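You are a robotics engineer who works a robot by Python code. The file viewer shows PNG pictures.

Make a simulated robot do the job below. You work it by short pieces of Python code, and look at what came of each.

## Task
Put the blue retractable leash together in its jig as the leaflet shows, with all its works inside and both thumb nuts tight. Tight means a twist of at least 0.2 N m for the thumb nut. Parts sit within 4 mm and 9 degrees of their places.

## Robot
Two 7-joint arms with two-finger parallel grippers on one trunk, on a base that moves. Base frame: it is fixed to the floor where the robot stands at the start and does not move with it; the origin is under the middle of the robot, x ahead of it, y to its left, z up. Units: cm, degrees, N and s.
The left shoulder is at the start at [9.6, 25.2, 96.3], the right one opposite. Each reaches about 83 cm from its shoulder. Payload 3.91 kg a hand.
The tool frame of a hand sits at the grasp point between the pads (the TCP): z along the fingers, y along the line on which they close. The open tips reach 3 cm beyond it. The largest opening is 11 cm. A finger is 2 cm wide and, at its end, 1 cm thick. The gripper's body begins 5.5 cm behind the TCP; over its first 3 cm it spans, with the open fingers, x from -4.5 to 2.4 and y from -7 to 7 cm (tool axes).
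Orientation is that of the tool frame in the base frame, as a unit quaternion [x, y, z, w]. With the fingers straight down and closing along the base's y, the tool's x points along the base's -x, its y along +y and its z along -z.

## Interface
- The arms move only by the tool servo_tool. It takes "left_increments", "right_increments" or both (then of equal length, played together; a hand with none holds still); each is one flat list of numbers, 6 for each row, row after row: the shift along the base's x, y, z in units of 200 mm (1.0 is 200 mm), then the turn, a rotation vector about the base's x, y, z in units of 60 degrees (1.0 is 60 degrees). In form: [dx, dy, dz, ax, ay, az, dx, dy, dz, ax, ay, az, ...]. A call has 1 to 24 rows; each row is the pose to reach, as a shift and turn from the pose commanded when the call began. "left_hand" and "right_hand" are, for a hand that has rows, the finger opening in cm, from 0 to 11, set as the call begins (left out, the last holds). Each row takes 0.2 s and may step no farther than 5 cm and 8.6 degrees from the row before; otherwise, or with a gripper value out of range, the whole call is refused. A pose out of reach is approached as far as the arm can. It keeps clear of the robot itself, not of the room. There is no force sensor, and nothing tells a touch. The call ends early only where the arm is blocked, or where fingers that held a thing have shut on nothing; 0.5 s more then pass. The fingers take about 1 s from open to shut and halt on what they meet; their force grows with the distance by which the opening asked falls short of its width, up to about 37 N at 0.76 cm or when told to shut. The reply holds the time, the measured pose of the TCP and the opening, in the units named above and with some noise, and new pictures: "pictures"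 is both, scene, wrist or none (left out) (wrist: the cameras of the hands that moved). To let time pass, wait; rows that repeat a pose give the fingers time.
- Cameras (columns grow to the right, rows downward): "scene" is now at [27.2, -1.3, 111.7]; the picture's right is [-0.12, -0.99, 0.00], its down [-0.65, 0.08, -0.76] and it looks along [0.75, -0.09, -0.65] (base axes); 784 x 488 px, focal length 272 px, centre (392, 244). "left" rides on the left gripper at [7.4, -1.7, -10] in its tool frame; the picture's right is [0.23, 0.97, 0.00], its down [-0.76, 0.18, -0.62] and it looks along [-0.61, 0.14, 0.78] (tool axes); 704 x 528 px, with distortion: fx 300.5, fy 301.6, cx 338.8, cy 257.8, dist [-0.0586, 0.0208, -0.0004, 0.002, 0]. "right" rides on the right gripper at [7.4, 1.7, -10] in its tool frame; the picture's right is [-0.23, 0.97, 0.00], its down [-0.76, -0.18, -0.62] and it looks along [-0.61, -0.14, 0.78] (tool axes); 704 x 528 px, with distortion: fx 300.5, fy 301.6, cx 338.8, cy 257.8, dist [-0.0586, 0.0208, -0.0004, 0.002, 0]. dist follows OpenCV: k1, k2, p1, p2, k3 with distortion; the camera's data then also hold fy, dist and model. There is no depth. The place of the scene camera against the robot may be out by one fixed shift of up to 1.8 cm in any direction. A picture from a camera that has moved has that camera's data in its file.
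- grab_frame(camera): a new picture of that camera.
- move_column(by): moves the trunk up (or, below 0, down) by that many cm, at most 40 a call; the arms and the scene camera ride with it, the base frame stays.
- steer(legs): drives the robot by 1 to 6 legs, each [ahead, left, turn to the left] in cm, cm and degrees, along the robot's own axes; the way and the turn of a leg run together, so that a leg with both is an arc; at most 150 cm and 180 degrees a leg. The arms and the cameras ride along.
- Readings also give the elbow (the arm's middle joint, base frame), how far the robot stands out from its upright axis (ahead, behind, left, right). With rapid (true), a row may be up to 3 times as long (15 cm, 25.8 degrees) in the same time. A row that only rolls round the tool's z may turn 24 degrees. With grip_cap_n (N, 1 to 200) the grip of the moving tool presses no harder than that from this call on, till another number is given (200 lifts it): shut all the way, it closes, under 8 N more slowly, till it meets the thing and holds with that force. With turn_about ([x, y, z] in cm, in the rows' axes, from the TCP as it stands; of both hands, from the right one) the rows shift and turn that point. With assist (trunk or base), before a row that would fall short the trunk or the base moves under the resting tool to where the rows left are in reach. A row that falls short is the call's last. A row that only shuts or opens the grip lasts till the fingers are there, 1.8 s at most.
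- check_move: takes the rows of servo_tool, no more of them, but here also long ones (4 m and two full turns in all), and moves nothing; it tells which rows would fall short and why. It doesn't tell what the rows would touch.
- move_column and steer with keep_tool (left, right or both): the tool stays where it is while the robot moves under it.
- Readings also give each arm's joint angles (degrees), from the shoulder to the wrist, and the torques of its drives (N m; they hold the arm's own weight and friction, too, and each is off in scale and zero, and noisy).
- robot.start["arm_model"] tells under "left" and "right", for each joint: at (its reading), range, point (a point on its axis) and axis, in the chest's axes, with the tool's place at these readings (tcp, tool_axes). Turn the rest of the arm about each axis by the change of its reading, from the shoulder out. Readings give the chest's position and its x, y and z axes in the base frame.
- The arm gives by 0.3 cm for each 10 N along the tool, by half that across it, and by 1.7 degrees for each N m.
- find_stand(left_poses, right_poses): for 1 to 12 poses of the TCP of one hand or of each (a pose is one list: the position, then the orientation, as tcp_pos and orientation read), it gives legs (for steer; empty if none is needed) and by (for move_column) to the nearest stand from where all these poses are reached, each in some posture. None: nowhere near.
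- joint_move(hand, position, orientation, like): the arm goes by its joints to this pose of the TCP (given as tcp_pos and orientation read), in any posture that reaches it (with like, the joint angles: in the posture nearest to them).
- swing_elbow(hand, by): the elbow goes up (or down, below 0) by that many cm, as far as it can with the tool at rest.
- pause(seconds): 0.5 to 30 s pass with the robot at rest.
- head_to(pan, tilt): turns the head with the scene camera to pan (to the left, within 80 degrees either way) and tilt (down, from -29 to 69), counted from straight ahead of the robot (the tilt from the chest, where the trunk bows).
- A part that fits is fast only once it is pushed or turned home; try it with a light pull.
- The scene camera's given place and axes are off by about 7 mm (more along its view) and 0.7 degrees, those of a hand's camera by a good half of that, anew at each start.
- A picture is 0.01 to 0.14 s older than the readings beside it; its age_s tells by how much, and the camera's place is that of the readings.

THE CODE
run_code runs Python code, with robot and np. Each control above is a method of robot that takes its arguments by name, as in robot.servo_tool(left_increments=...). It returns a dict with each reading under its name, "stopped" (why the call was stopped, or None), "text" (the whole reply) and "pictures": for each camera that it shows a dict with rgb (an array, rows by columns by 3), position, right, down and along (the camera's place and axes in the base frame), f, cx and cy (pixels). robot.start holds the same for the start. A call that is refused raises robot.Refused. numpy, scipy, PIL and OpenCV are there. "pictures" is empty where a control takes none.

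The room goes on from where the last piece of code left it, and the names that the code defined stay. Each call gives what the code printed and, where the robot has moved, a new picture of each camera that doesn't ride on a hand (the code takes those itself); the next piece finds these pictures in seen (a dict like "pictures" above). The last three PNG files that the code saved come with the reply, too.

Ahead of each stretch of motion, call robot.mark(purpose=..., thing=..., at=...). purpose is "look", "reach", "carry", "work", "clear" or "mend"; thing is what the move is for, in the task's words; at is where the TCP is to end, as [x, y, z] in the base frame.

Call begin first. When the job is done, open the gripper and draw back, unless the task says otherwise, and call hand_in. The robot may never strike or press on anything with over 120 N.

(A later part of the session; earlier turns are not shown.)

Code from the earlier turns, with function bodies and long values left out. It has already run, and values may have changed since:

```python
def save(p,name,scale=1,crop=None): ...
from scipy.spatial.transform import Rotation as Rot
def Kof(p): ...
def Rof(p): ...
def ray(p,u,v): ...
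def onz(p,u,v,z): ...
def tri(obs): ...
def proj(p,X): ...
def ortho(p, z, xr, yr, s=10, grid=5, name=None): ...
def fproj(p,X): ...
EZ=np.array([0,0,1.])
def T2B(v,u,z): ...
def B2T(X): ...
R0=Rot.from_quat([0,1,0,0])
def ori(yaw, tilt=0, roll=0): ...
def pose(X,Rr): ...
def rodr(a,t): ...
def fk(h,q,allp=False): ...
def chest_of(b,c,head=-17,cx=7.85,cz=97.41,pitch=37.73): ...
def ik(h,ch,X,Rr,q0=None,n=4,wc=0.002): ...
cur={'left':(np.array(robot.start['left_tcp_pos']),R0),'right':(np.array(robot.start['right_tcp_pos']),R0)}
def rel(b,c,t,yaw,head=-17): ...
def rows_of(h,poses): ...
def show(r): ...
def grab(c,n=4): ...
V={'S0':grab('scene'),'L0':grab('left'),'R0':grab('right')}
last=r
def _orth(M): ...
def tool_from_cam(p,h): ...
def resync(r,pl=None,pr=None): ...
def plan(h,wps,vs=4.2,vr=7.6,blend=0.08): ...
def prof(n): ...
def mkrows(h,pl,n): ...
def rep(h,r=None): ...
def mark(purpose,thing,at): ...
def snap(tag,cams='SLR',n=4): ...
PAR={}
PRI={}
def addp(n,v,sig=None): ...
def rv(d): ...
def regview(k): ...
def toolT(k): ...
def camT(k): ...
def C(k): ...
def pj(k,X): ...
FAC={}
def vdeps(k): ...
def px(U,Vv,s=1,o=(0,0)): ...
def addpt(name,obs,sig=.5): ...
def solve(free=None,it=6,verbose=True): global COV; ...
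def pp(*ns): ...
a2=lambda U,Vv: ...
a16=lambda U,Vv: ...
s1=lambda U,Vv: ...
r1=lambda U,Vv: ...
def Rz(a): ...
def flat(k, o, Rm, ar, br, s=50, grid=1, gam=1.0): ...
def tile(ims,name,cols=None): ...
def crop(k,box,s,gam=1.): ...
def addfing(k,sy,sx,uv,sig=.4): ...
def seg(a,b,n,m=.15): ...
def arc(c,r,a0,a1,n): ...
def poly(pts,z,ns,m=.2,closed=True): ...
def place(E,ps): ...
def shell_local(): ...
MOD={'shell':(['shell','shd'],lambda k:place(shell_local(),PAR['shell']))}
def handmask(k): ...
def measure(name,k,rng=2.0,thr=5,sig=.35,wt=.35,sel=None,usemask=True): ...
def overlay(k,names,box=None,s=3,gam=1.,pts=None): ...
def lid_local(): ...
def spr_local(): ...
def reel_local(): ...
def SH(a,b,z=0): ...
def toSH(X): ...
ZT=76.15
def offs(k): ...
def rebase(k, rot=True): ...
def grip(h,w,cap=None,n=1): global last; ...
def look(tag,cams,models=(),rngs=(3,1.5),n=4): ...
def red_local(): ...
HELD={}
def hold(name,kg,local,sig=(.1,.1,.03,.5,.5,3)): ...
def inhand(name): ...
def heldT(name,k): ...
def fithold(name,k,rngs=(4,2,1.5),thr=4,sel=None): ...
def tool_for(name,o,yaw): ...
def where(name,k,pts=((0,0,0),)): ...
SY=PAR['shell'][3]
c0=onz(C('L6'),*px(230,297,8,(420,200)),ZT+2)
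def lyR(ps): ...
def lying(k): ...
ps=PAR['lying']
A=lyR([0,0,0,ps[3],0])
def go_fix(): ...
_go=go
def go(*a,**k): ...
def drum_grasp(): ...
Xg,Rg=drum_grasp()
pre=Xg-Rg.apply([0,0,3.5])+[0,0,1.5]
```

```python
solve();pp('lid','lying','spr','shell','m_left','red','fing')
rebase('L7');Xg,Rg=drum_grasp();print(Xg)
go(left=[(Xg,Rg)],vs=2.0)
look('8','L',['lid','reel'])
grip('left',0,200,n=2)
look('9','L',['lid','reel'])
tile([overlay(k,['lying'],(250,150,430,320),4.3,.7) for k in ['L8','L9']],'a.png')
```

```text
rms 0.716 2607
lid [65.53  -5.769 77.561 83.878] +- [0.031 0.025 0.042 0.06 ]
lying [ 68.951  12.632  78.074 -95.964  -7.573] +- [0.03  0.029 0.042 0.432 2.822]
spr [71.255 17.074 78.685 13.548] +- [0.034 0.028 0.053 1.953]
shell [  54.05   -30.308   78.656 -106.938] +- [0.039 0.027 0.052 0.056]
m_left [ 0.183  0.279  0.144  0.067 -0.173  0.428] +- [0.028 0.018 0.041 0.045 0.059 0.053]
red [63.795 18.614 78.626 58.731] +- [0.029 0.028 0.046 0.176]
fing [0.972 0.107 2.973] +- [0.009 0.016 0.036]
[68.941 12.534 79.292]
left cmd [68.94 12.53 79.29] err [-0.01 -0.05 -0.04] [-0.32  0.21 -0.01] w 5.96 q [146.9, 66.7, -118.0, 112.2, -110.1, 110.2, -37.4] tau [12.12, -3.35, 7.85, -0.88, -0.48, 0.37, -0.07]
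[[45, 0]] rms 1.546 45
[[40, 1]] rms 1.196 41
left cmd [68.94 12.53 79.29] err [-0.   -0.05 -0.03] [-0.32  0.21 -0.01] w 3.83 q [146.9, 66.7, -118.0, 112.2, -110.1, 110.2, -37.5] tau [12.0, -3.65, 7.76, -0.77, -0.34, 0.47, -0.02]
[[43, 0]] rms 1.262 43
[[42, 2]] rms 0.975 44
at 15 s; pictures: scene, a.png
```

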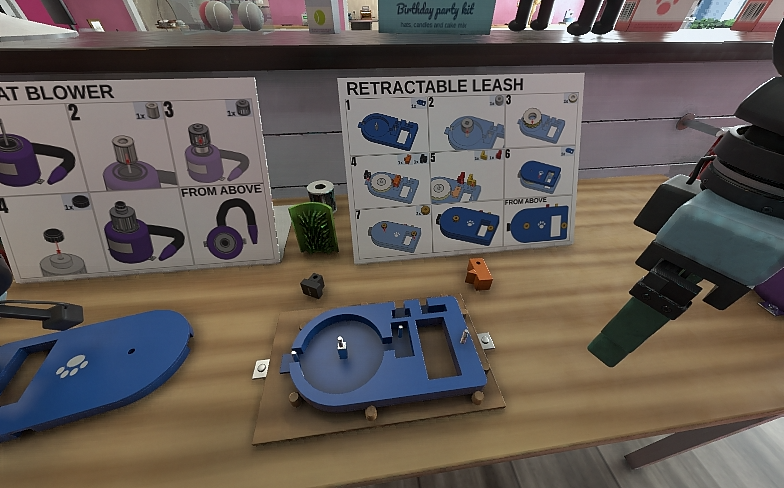

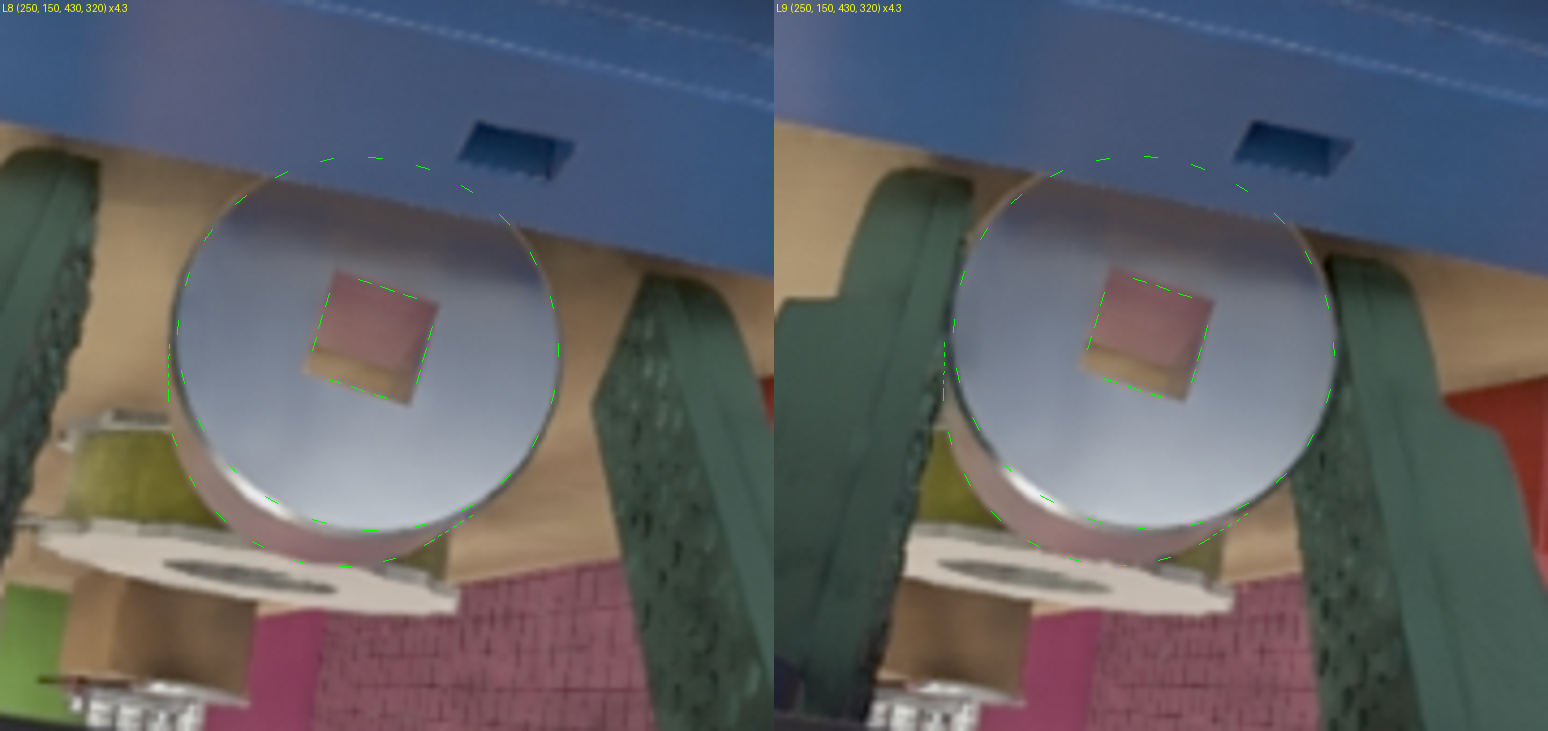

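```python
def objT(name):
    ps=PAR[name];return (ps[:3],lyR(ps)) if name=='lying' else (ps[:3],Rz(ps[3]))
def inhand(name):
    X,Rm=toolT(HELD[name]);o,A=objT(name);d=PAR['d_'+name]
    return Rm.T@(o-X)+d[:3],rv(d[3:])@Rm.T@A
for k in ['L8','L9']: FAC.pop(('reel',k))
sel=np.ones(55,bool);sel[:24]=lying('L8')[:24,2]>76.9;sel[36:46]=False
for rng in (2,1.5):
    measure('lying','L8',rng,thr=3,sel=sel);measure('lid','L8',rng);solve(free=['v_L8','lying'])
hold('lying','L8',spr_local,(.1,.1,.1,.7,.7,1.5));fithold('lying','L9',sel=sel[:36])
rebase('L8')
Xp,Rp=tool_for('lying',SH(0,0,6.0),SY+90);print(Xp,(Rp*R0.inv()).as_euler('ZYX',degrees=True))
mark('mend','spring drum',Xp)
go(left=[(cur['left'][0]+[0,0,3.0],ori(84,38))],vs=1.3)
look('10','L',['lid']);fithold('lying','L10')
overlay('L10',['lid','h_lying'],(150,100,550,360),3.5).save('a.png')
```

```text
rms 1.399 177
rms 1.355 175
held lying 27 rms 0.99 [ 0.072  0.003 -0.031 -0.169  0.361 -0.247] +- [0.024 0.007 0.031 0.649 0.649 1.051]
[ 54.233 -29.137  84.65 ] [80.308 49.93  -0.443]
left cmd [68.94 12.57 82.24] err [ 0.07  0.08 -0.1 ] [0.29 0.22 0.08] w 3.83 q [149.6, 67.5, -115.4, 111.9, -107.7, 112.9, -40.1] tau [11.98, -4.87, 7.97, -1.32, -0.39, 0.59, -0.01]
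[[41]] rms 1.061 41
[[40]] rms 0.682 40
held lying 35 rms 0.5 [ 0.061  0.003 -0.019 -0.049  0.261  0.055] +- [0.019 0.006 0.027 0.63  0.556 0.907]
at 16 s; pictures: scene, a.png
```

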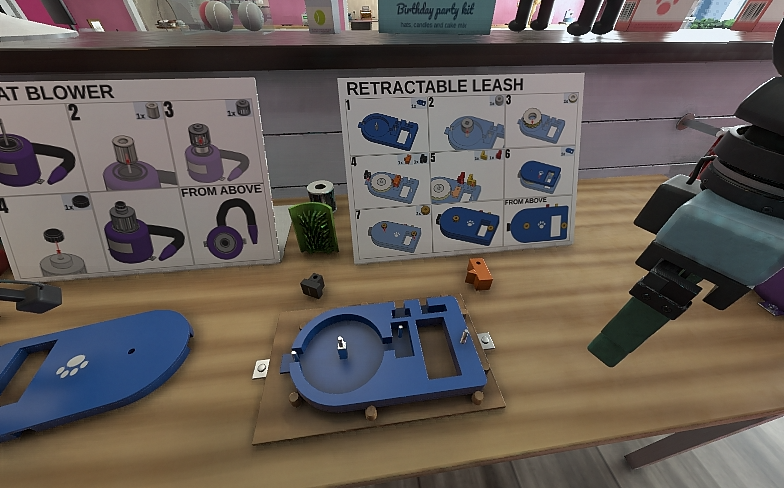

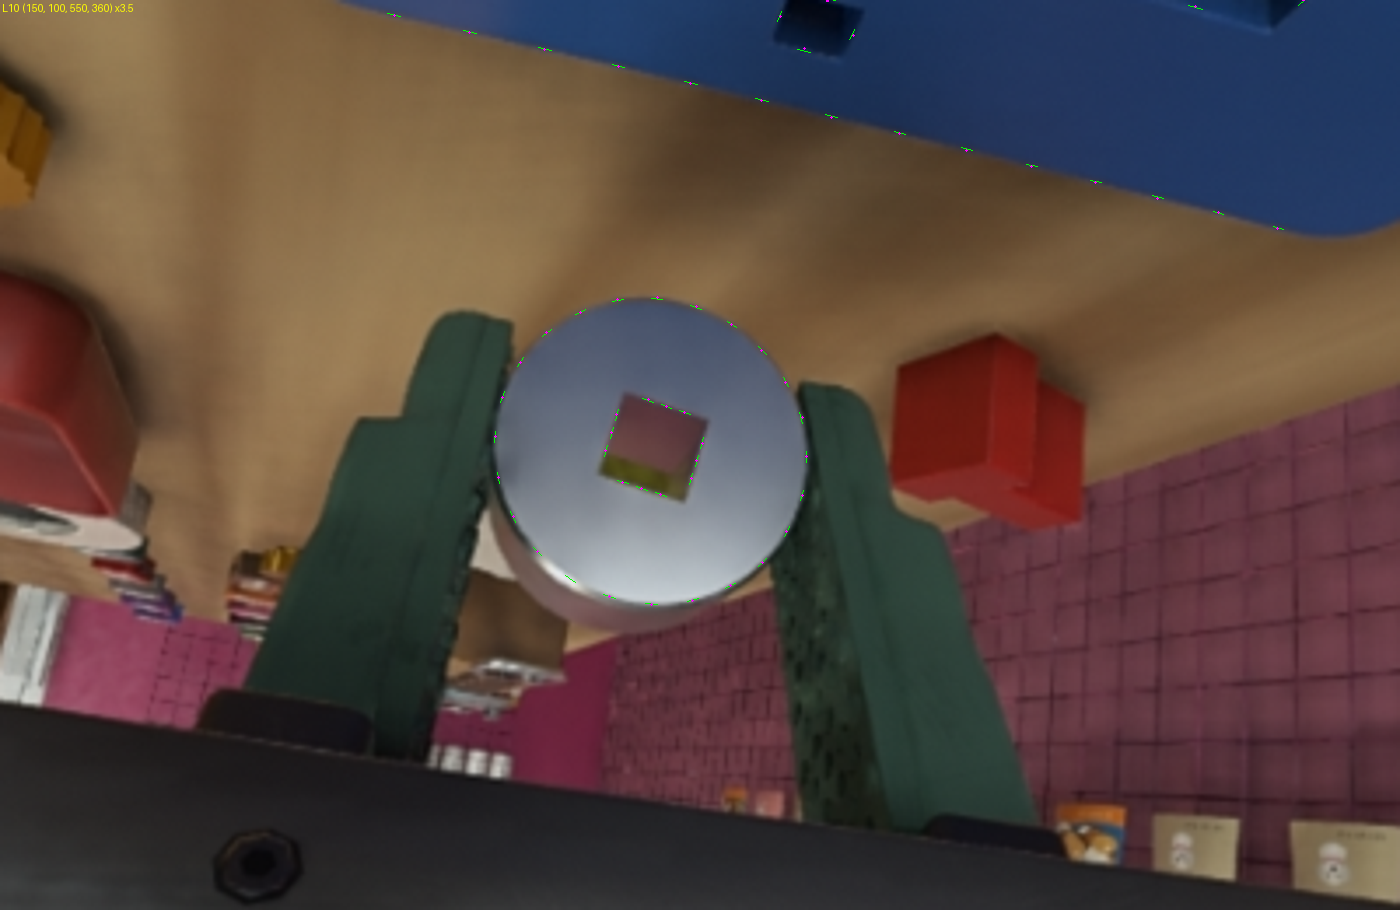

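```python
rebase('L10')
Xp,Rp=tool_for('lying',SH(0,0,6.0),SY+90)
X0=cur['left'][0]
Xm=X0+(Xp-X0)*.7;Xm[2]=85
go(left=[(Xm,ori(81.5,-22))],vs=3.4,vr=6.5)
print(last['left_elbow'])
look('11','L',['shell']);fithold('lying','L11')
overlay('L11',['shell','h_lying'],(0,0,704,400),2.2).save('a.png')
```

```text
left cmd [ 58.69 -16.61  85.  ] err [-0.13 -0.09  0.02] [-0.05  0.22  0.28] w 3.83 q [144.2, 56.8, -97.1, 125.0, -73.3, 69.0, -14.5] tau [12.44, -1.92, 8.13, -2.04, 0.13, -0.4, -0.05]
[53.61, 20.62, 101.76]
[[36]] rms 0.979 36
[[35]] rms 0.827 35
held lying 35 rms 0.33 [ 0.057  0.004 -0.018 -0.126 -0.028 -0.122] +- [0.018 0.006 0.026 0.626 0.547 0.885]
at 19 s; pictures: scene, a.png
```

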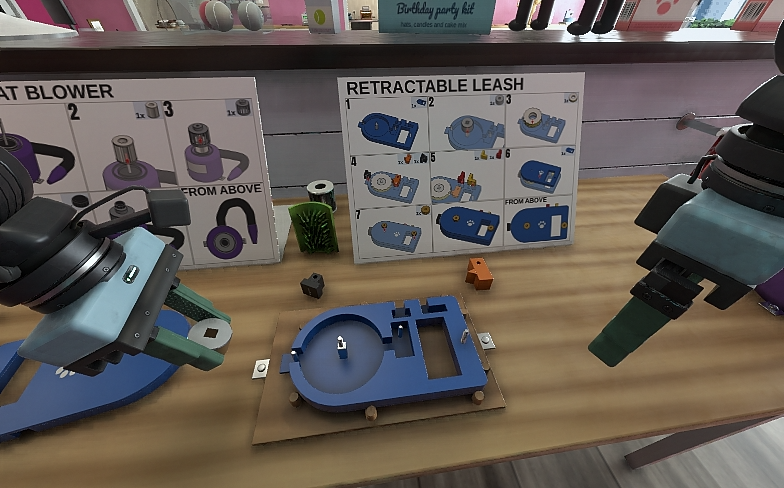

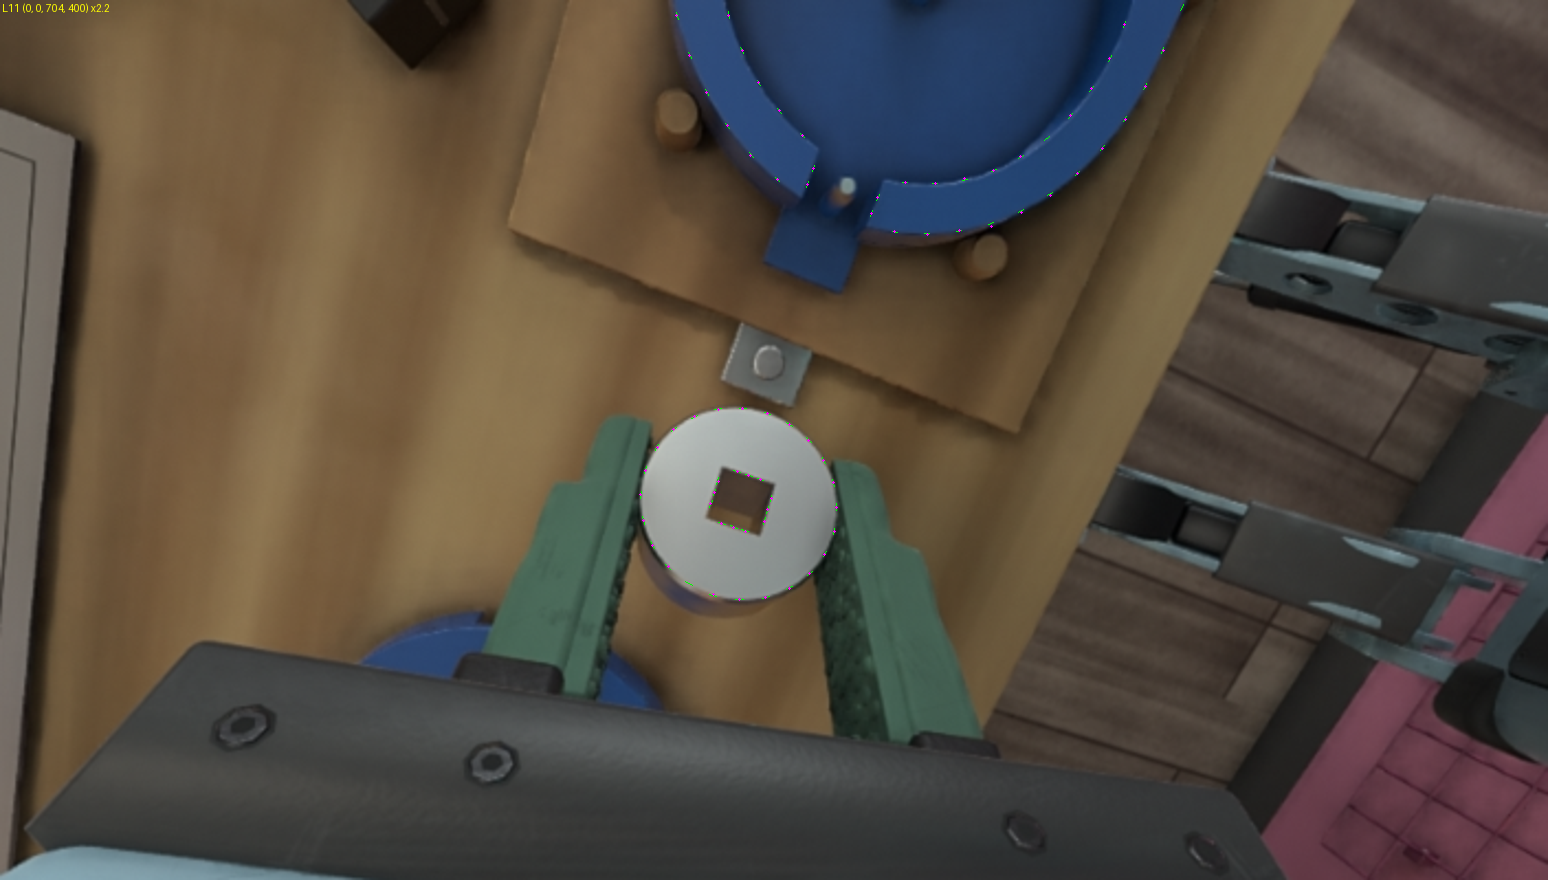

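```python
rebase('L11')
Xp,Rp=tool_for('lying',SH(0,0,5.9),SY+90)
mark('carry','spring drum',Xp)
go(left=[(Xp,Rp)],vs=3.4,vr=6.5)
look('12','L',['shell']);snap('12','S');regview('S12');fithold('lying','L12')
where('lying','L12',[(0,0,0),(0,0,-2.5)]);print(offs('L12'),last['left_elbow'])
overlay('L12',['shell','h_lying'],(0,0,704,400),2.2).save('a.png')
overlay('S12',['shell','h_lying'],(200,230,520,440),4.5).save('b.png')
```

```text
left cmd [ 54.23 -29.14  84.56] err [0.09 0.1  0.03] [-0.09 -0.3   0.29] w 3.83 q [131.5, 48.6, -93.6, 128.0, -85.8, 37.4, -4.3] tau [13.25, 0.21, 8.51, -0.12, -0.05, -0.99, -0.06]
[[129]] rms 0.909 129
[[129]] rms 0.85 129
held lying 36 rms 0.48 [ 0.075  0.002 -0.036  0.     0.231  0.323] +- [0.019 0.006 0.027 0.627 0.546 0.893]
lying in shell frame [array([-0.046, -0.022,  5.872]), array([-0.033,  0.008,  3.372])] yaw/pitch/roll [90.01 -0.7  -0.3 ]
(array([-0.014,  0.049, -0.056]), array([-0.169, -0.202,  0.204])) [56.79, 15.92, 97.6]
at 21 s; pictures: scene, a.png, b.png
```

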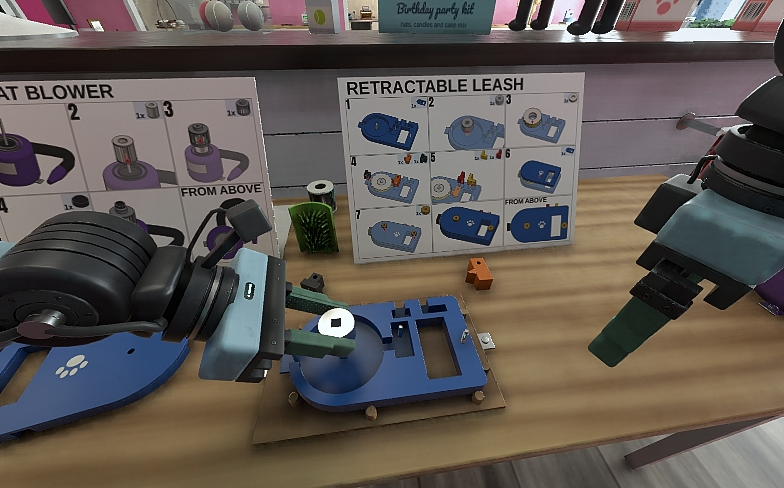

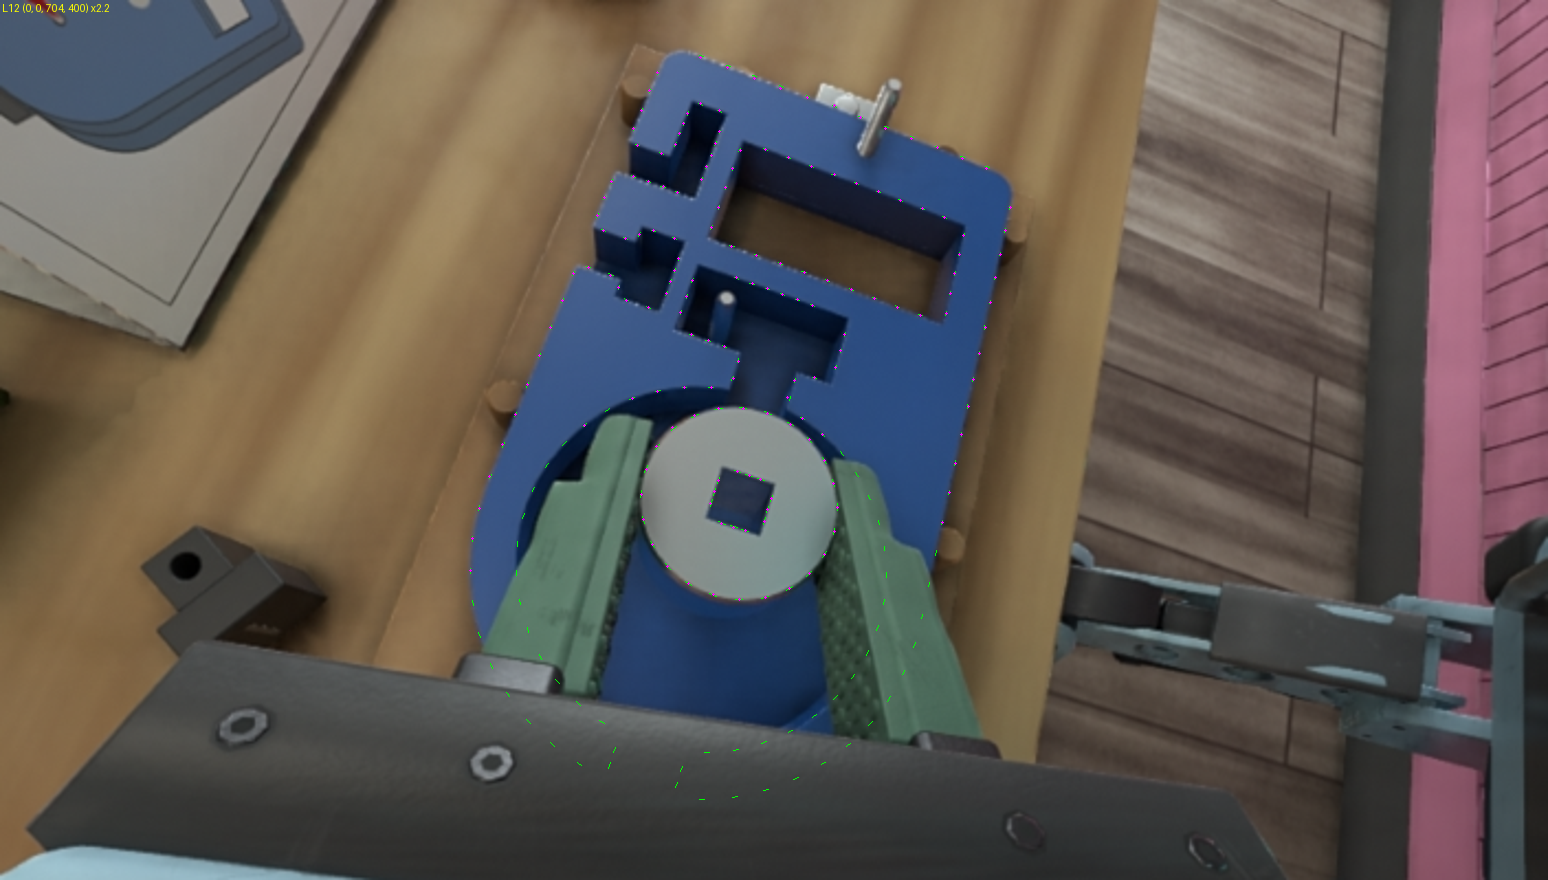

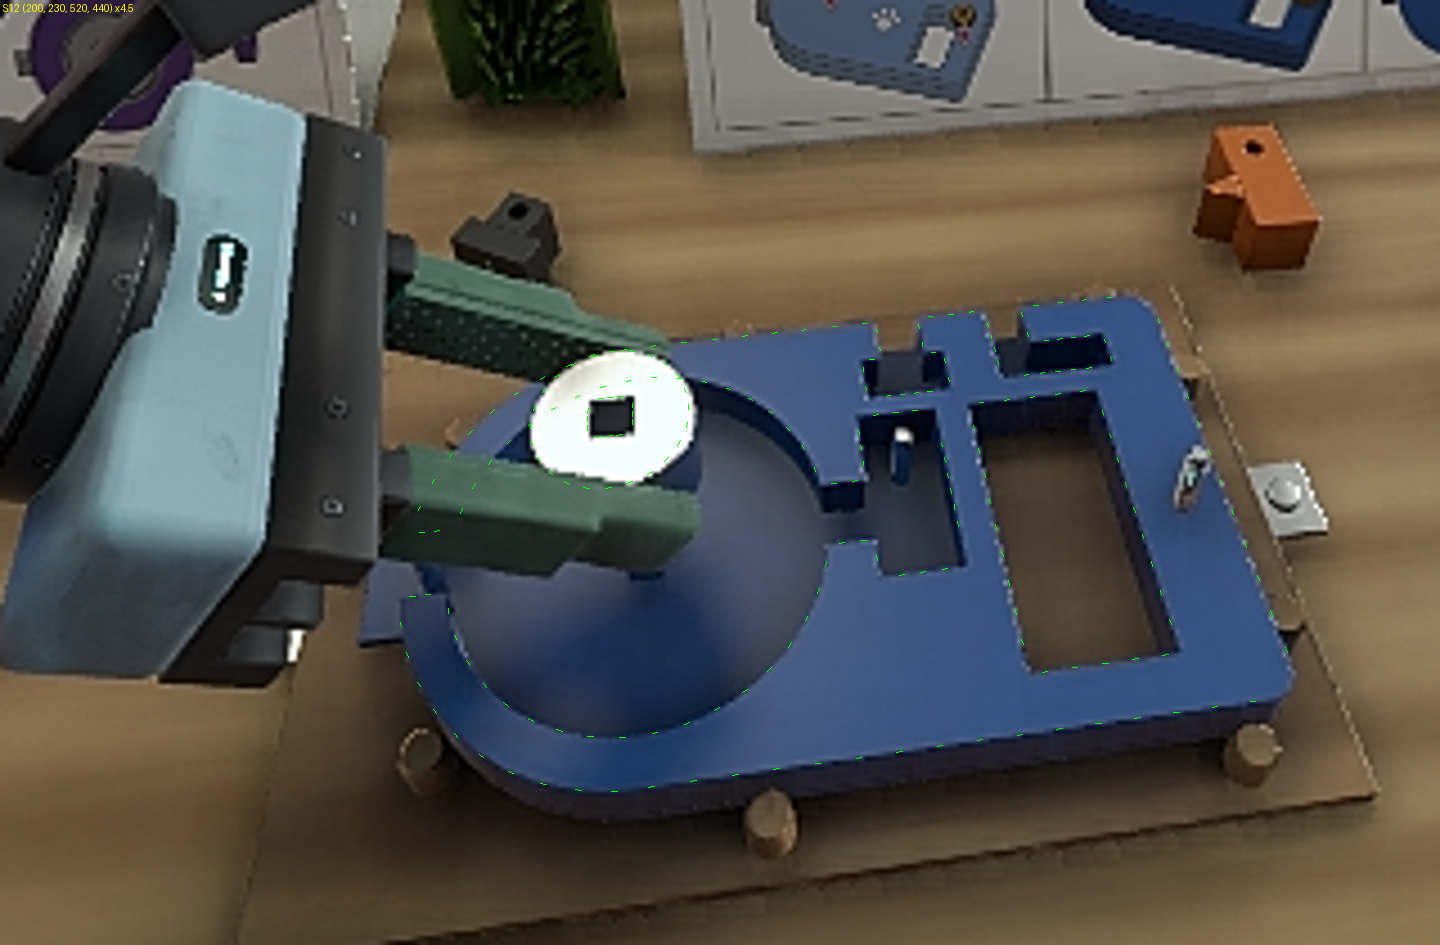

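```python
a22=lambda U,Vv:px(U,Vv,2.2)
addpt('pinP',{'S1':s1(855,421),'R1':r1(610,590),'L12':a22(727,298)})
addpt('pinG',{'S1':s1(266,565),'R1':r1(1213,382),'L11':a22(847,186),'R0':a16(495,397)})
addpt('tip2',{'S1':s1(1218,445),'R1':r1(294,572),'L12':a22(893,85),'R2':a2(940,494)},.8)
addpt('tab1',{'L11':a22(764,260),'S1':s1(207,574),'R0':a16(519,395)})
addpt('tab2',{'L11':a22(841,293),'S1':s1(189,674),'R0':a16(519,371)})
addp('post',[0,0,.85,.5,-1.55],[.1,.1,.3,.1,.3])
def post_e(k):
    a,b,h,s,fl=PAR['post'];sq=[(a-s,b-s),(a+s,b-s),(a+s,b+s),(a-s,b+s)]
    return place(np.vstack([poly(sq,h,2,.3),poly(sq,fl,2,.3)]+[seg([*q,fl],[*q,h],3,.3) for q in sq]),PAR['shell'])
MOD['post']=(['post','shell'],post_e)
for k in ['L11','L12']: measure('shell',k,1.5)
solve()
for n in ['pinP','pinG','tip1','tip2','tab1','tab2']:print(n,toSH(PAR['p_'+n]))
pp('shell','shd','m_left','lying')
fithold('lying','L12');where('lying','L12',[(0,0,0),(0,0,-2.5)])
tile([overlay(k,['post'],s=9) for k in ['S1','R1','R0']],'a.png')
M=np.zeros((488,784),np.uint8);M[:375,:360]=1;V['S12']['mask']=M
for rng in (2,1.5): measure('shell','S12',rng);solve(free=['v_S12'])
for rng in (2,1.5):
    for k in ['S12','L12']: measure('h_lying',k,rng,usemask=False,wt=.6)
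    solve(free=['d_lying'])
for k in ['S12','L12']: del FAC[('h_lying',k)]
where('lying','L12',[(0,0,0),(0,0,-2.5)])
```

```text
rms 0.742 2962
pinP [7.58  1.797 0.631]
pinG [-5.826 -0.008  0.559]
tip1 [-0.04  -0.032  2.561]
tip2 [15.218 -0.999  2.522]
tab1 [-7.794  1.197 -1.605]
tab2 [-7.791 -1.185 -1.627]
shell [  54.088  -30.289   78.624 -106.906] +- [0.026 0.022 0.038 0.049]
shd [ 6.392  5.194 16.493  9.813 13.786 -5.004  3.001  6.41   8.779 -2.002
  2.999  6.813  9.389  3.606  4.996  7.444  8.801 11.027 14.584  3.806
  4.988 12.198  0.907  0.898] +- [0.007 0.006 0.018 0.014 0.016 0.014 0.016 0.018 0.016 0.018 0.018 0.023
 0.023 0.015 0.021 0.025 0.023 0.019 0.028 0.016 0.017 0.025 0.012 0.015]
m_left [ 0.164  0.282  0.19   0.071 -0.171  0.393] +- [0.021 0.016 0.029 0.04  0.048 0.043]
lying [ 68.958  12.639  78.052 -95.991  -7.726] +- [0.02  0.025 0.03  0.341 1.839]
held lying 36 rms 0.5 [ 0.072  0.003 -0.032  0.     0.26   0.347] +- [0.019 0.006 0.027 0.628 0.547 0.895]
lying in shell frame [array([-0.051, -0.019,  5.893]), array([-0.037,  0.012,  3.393])] yaw/pitch/roll [90.   -0.7  -0.32]
rms 0.549 147
rms 0.499 146
rms 0.996 70
rms 0.893 68
lying in shell frame [array([-0.035, -0.023,  5.844]), array([-0.005,  0.   ,  3.344])] yaw/pitch/roll [90.09 -0.52 -0.7 ]
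at 21 s; pictures: a.png
```

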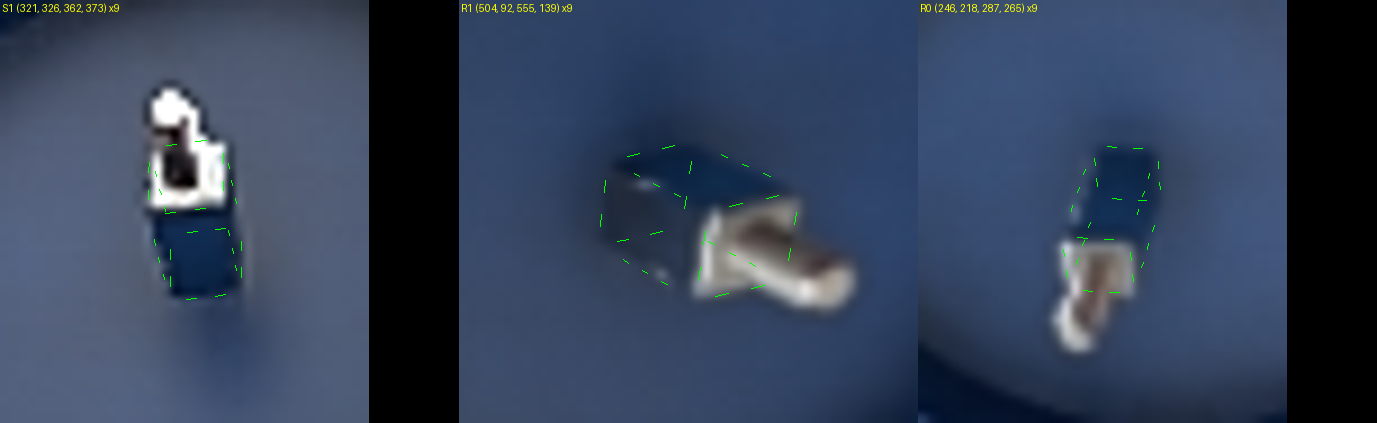

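```python
SY=PAR['shell'][3]
def fit2(name,tag,cams,rngs=(3,1.5),sel=None):
    ks=[c+tag for c in cams]
    for rng in rngs:
        for k in ks: measure('h_'+name,k,rng,usemask=False,wt=.6,sel=sel)
        solve(free=['d_'+name],verbose=False)
    print('held rms',[np.sqrt(np.mean(FAC[('h_'+name,k)][1]()**2)).round(2) for k in ks],PAR['d_'+name].round(3))
    for k in ks: del FAC[('h_'+name,k)]
def lookS(tag,M,models=('shell',)):
    snap(tag,'S');regview('S'+tag);V['S'+tag]['mask']=M
    for rng in (2.5,1.5):
        for m in models: measure(m,'S'+tag,rng)
        solve(free=['v_S'+tag],verbose=False)
rebase('L12')
Xp,Rp=tool_for('lying',SH(0,0,3.8),SY+90)
mark('carry','spring drum',Xp-[0,0,2.7])
go(left=[(Xp,Rp)],vs=1.2)
look('13','L',['shell']);lookS('13',M);fit2('lying','13','LS')
where('lying','L13',[(0,0,0),(0,0,-2.5)]);print(offs('L13'))
overlay('L13',['shell','h_lying'],(0,0,704,400),2.2).save('a.png')
```

```text
left cmd [ 54.28 -29.09  82.5 ] err [-0.08  0.08 -0.04] [-0.36 -0.1  -0.34] w 3.83 q [130.8, 48.2, -96.1, 127.5, -86.6, 36.0, -5.6] tau [13.33, 0.23, 8.07, -0.16, -0.08, -0.85, 0.03]
[[138]] rms 0.663 138
[[138]] rms 0.634 138
held rms [np.float64(0.39), np.float64(1.0)] [ 0.056  0.006 -0.009 -0.01   0.237  0.277]
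lying in shell frame [array([-0.086, -0.023,  3.837]), array([-0.094, -0.011,  1.337])] yaw/pitch/roll [89.52 -0.27  0.18]
(array([0.008, 0.081, 0.009]), array([-0.248, -0.081, -0.43 ]))
at 22 s; pictures: scene, a.png
```

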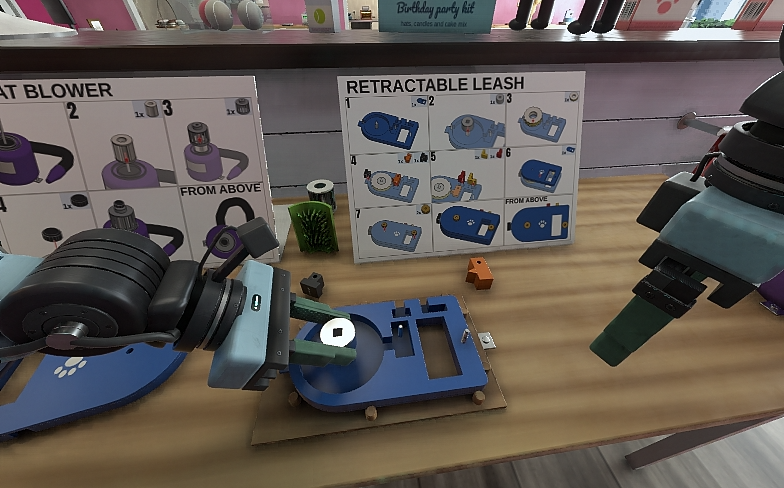

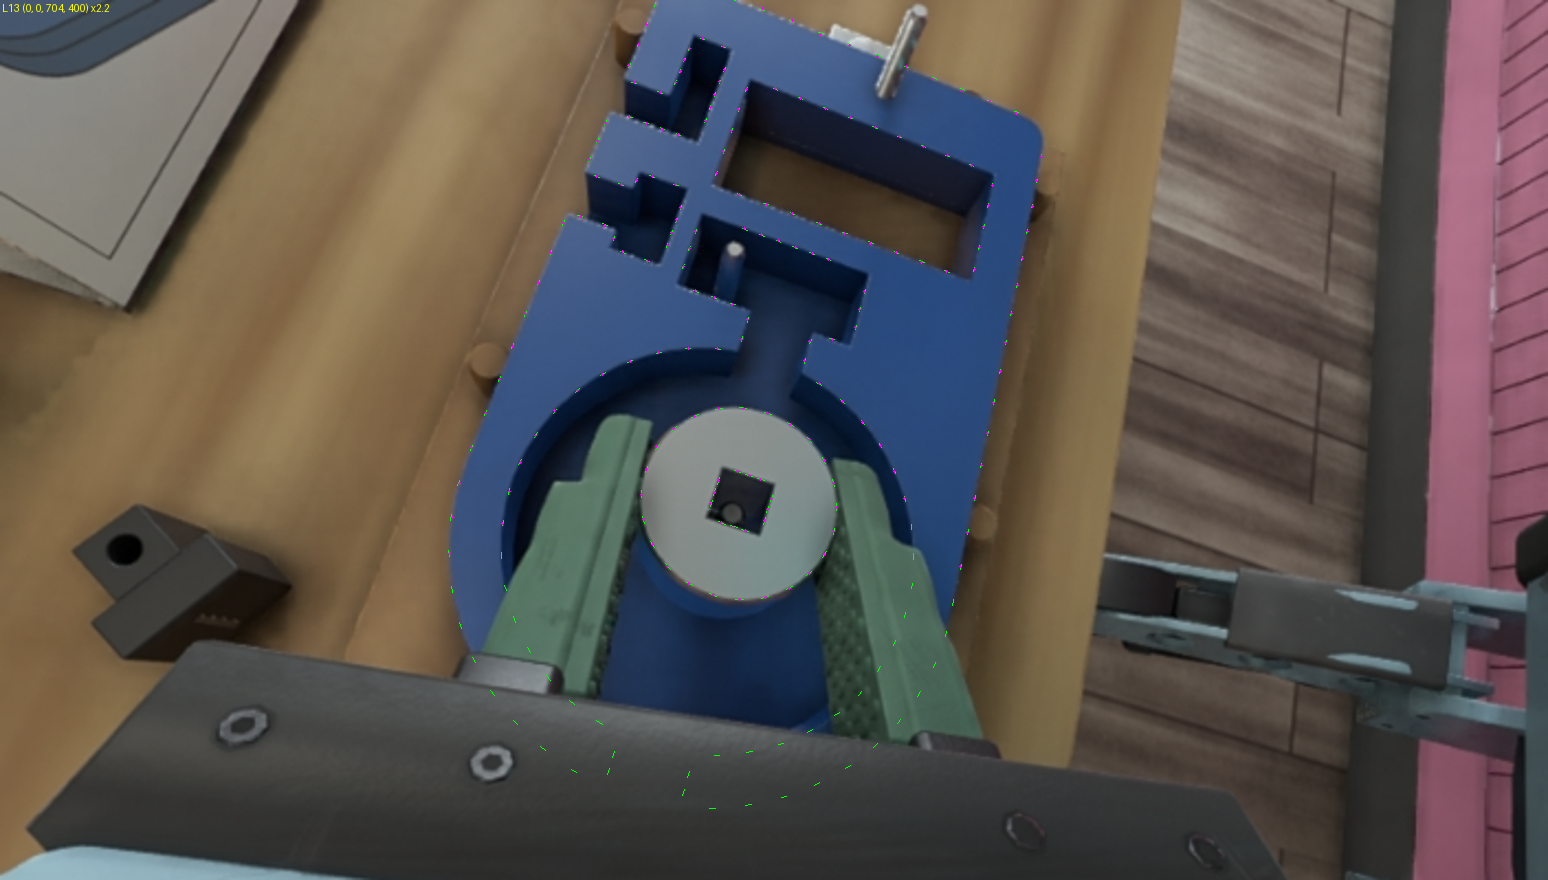

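```python
rebase('L13')
def shift(h,da,db,dz,dyaw=0):
    X,Rr=cur[h];return X+Rz(PAR['shell'][3])@np.array([da,db,dz]),Rot.from_euler('z',dyaw,degrees=True)*Rr
go(left=[shift('left',.09,.012,-.15),shift('left',.09,.012,-.65)],vs=.3)
look('14','L',['shell']);lookS('14',M);fit2('lying','14','LS')
where('lying','L14',[(0,0,0),(0,0,-2.5)]);print(offs('L14'),last['chest position'])
overlay('L14',['shell','h_lying'],(200,100,480,330),5,pts=[SH(0,0,2.55)]).save('a.png')
```

```text
left cmd [ 54.28 -29.09  81.86] err [ 0.2  -0.01 -0.05] [ 0.25 -0.05  0.1 ] w 3.83 q [130.0, 47.9, -96.5, 127.3, -87.8, 35.5, -5.3] tau [13.38, -0.64, 8.51, -0.44, 0.05, -0.93, -0.06]
[[136]] rms 0.601 136
[[136]] rms 0.62 136
held rms [np.float64(0.38), np.float64(1.18)] [ 0.05   0.009 -0.001 -0.06   0.207  0.209]
lying in shell frame [array([0.061, 0.05 , 3.14 ]), array([0.047, 0.055, 0.64 ])] yaw/pitch/roll [89.59 -0.11  0.34]
(array([ 0.043, -0.071, -0.034]), array([0.159, 0.025, 0.071])) [18.28, -22.25, 97.48]
at 23 s; pictures: scene, a.png
```

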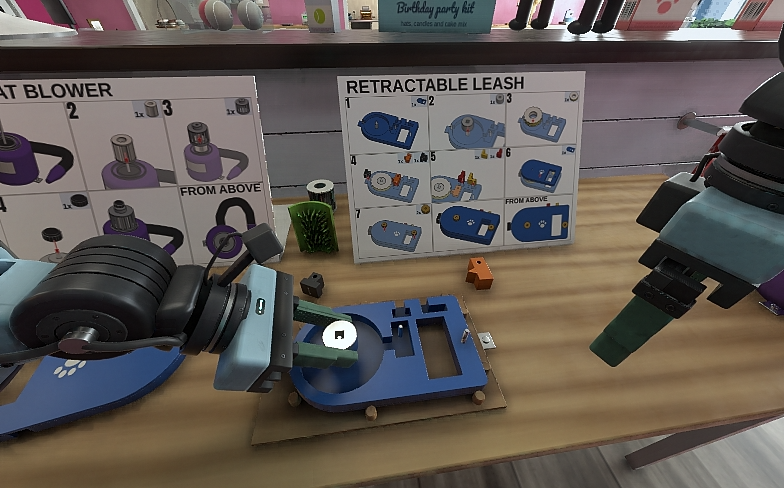

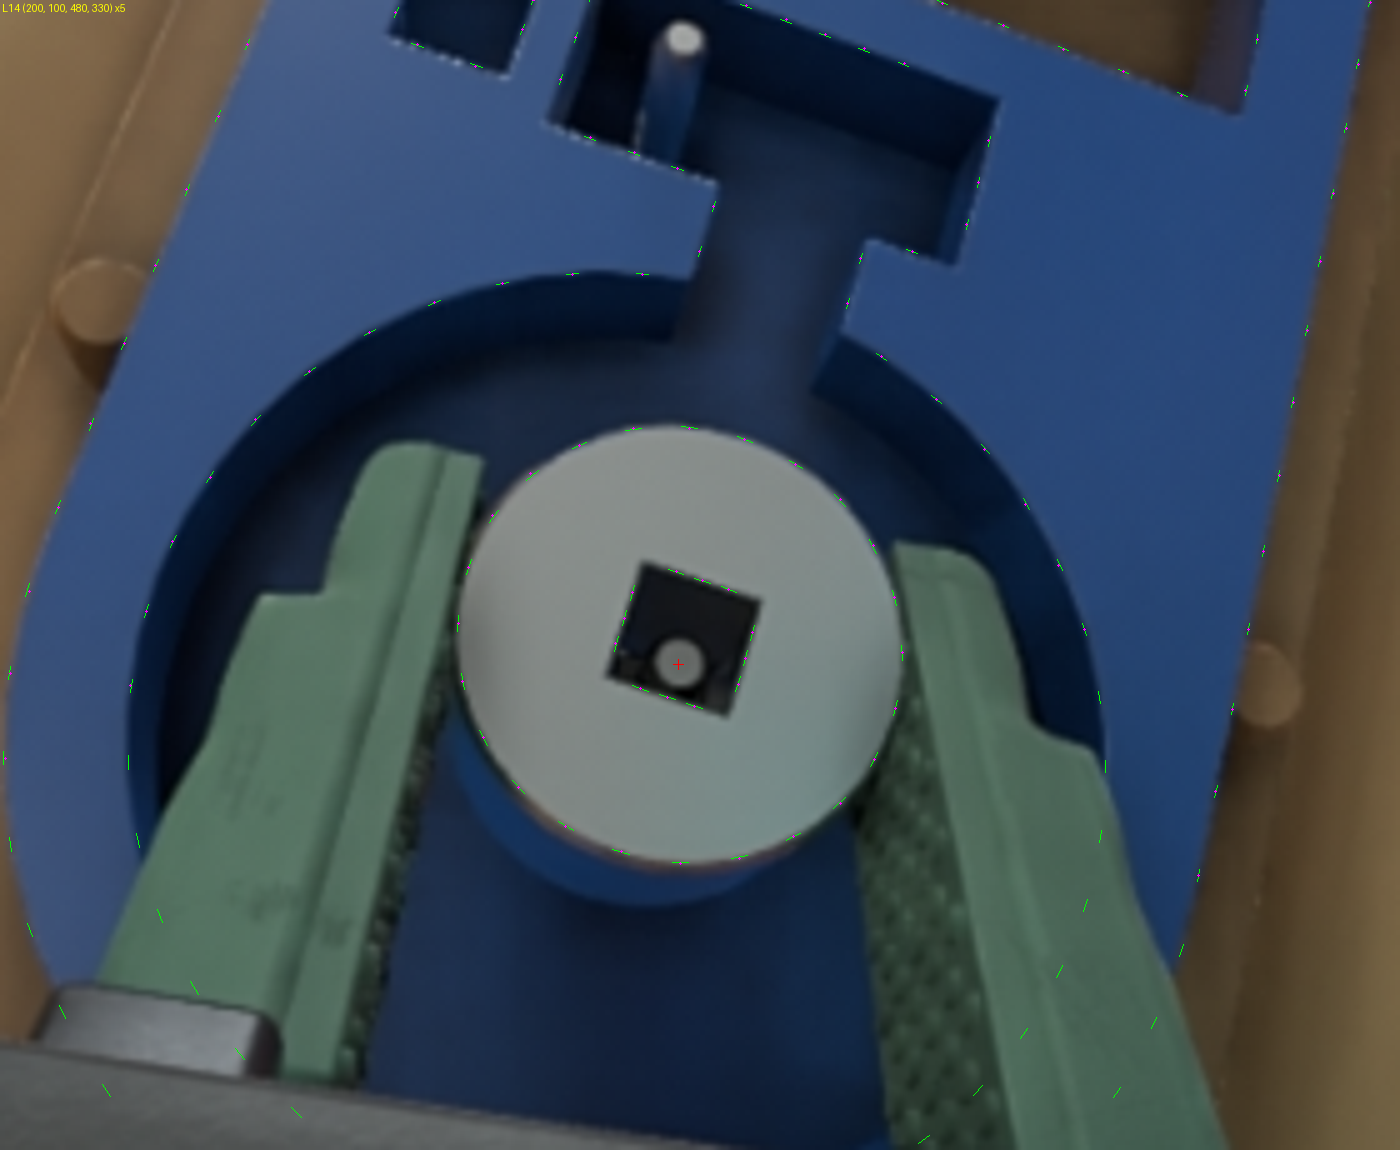

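```python
go(left=[shift('left',-.025,-.025,-2.1)],vs=.8)
look('15','L',['shell']);lookS('15',M);fit2('lying','15','L')
where('lying','L15',[(0,0,0),(0,0,-2.5)]);print(offs('L15'),last['chest position'])
overlay('L15',['shell','h_lying'],(200,100,480,330),5,pts=[SH(0,0,2.55)]).save('a.png')
```

```text
left cmd [ 54.26 -29.06  79.76] err [-0.01 -0.1  -0.  ] [-0.    0.01 -0.01] w 3.83 q [127.5, 47.7, -97.8, 127.0, -91.2, 33.9, -5.2] tau [12.79, 0.17, 7.72, 0.52, -0.06, -0.76, -0.07]
[[121]] rms 0.586 121
[[121]] rms 0.595 121
held rms [np.float64(0.51)] [ 0.06   0.004 -0.023 -0.062  0.201  0.049]
lying in shell frame [array([ 0.037, -0.018,  1.079]), array([ 0.026, -0.016, -1.421])] yaw/pitch/roll [89.72 -0.04  0.24]
(array([-0.005, -0.068, -0.019]), array([ 0.061, -0.001,  0.093])) [18.28, -22.25, 97.49]
at 24 s; pictures: scene, a.png
```

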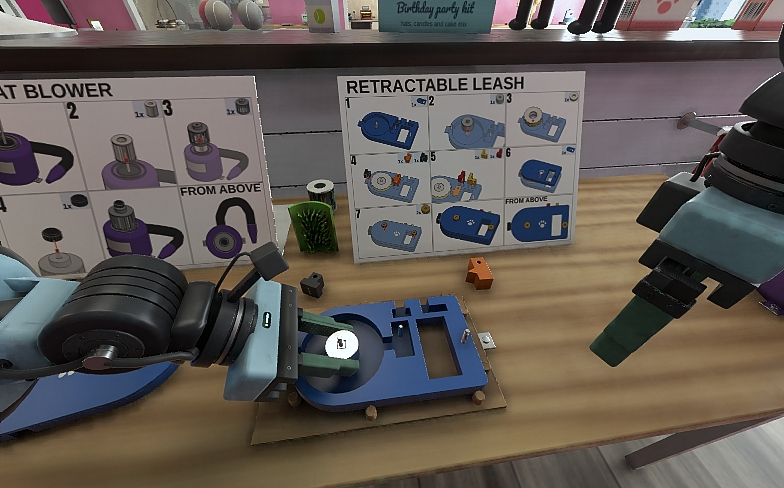

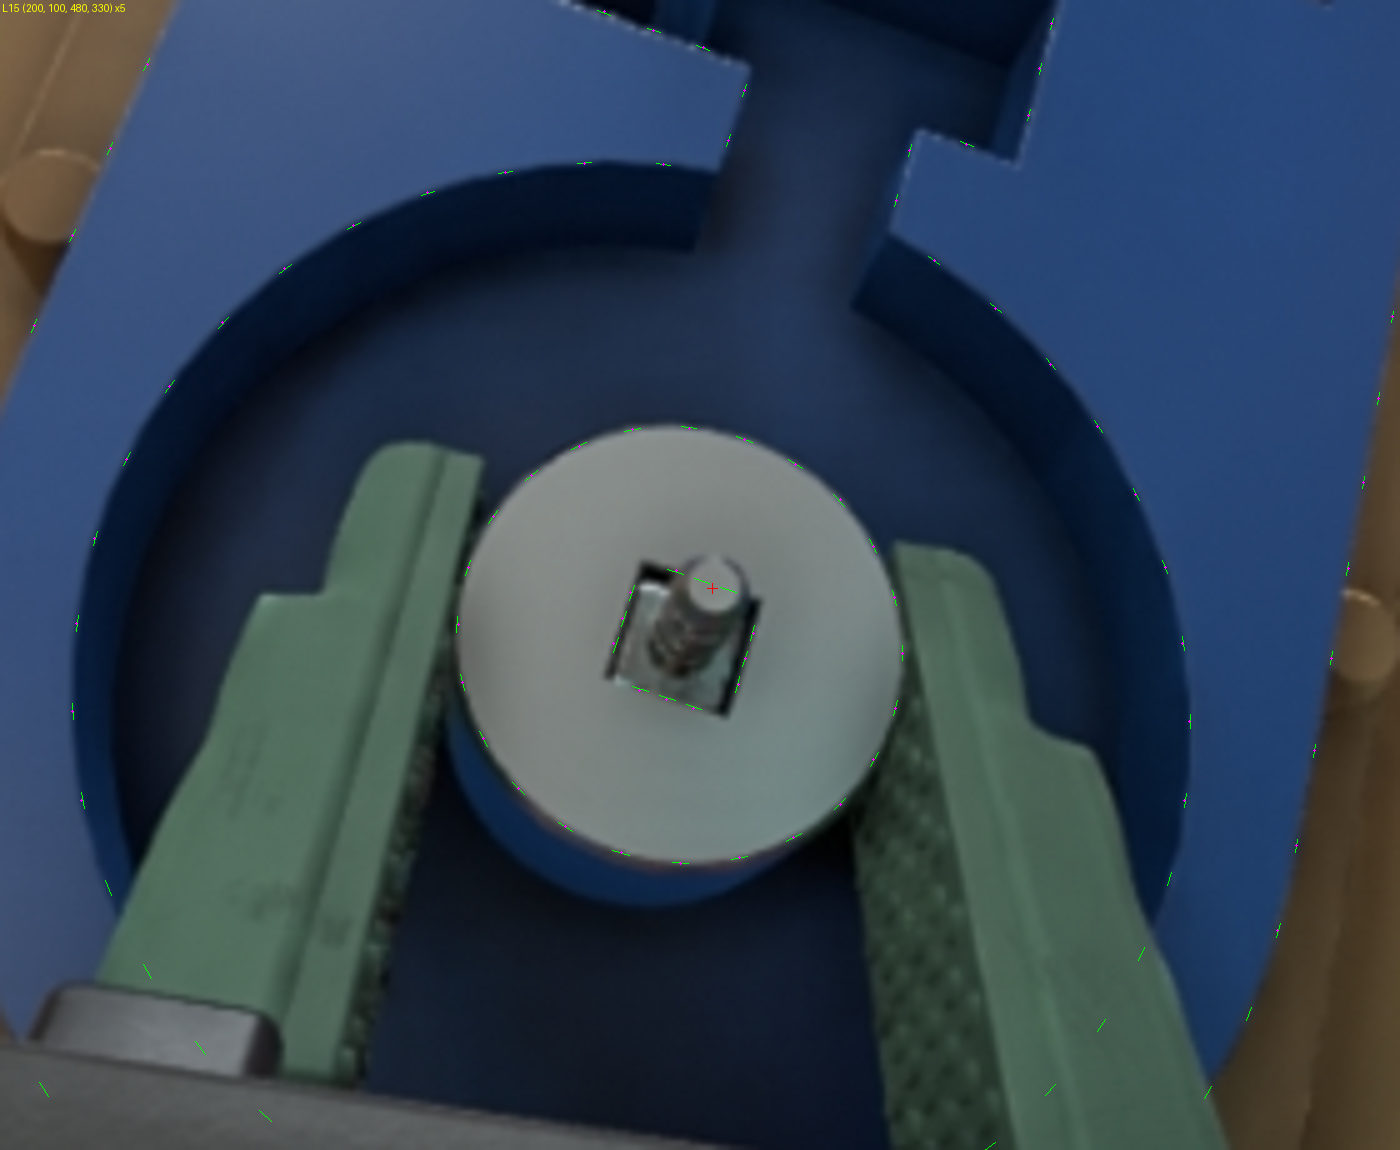

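```python
mark('clear','spring drum',cur['left'][0]+[0,0,5])
grip('left',5.2)
look('16','L',['shell'])
addp('spr2',[*SH(0,0,.9),SY]);MOD['spr2']=(['spr2','sprd'],lambda k:place(spr_local(),PAR['spr2']))
for rng in (3,1.5): measure('spr2','L16',rng);solve(free=['spr2'])
print(toSH(PAR['spr2'][:3]),PAR['spr2'][3]-SY)
overlay('L16',['shell','spr2'],(200,100,480,330),5,pts=[SH(0,0,2.55)]).save('a.png')
solve();pp('reel','reeld','shell','m_left')
tile([crop('L7',(255,195,375,270),7,.7),crop('L3',(440,205,650,365),4,.7)],'b.png')
flat('L2',[70.7,30,ZT+.5],Rz(-90),(-22,14),(-12,16),32,2).save('c.png')
```

```text
left cmd [ 54.26 -29.06  79.76] err [-0.02 -0.1  -0.  ] [ 0.49 -0.25 -0.09] w 5.22 q [127.7, 47.6, -97.8, 127.0, -91.5, 34.4, -4.7] tau [13.93, -0.54, 8.1, 0.35, 0.05, -0.73, -0.04]
[[115]] rms 0.611 115
[[115]] rms 0.626 115
rms 1.065 34
rms 0.639 32
[ 0.017 -0.012  1.086] -1.2656982876336684
rms 0.694 4087
reel [70.724 30.072 78.64  -5.544] +- [0.027 0.034 0.034 0.148]
reeld [2.048 4.948 4.539] +- [0.006 0.111 0.102]
shell [  54.115  -30.302   78.62  -106.908] +- [0.019 0.019 0.03  0.039]
m_left [ 0.164  0.277  0.184  0.069 -0.189  0.357] +- [0.018 0.015 0.024 0.036 0.04  0.036]
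at 25 s; pictures: scene, a.png, b.png, c.png
```

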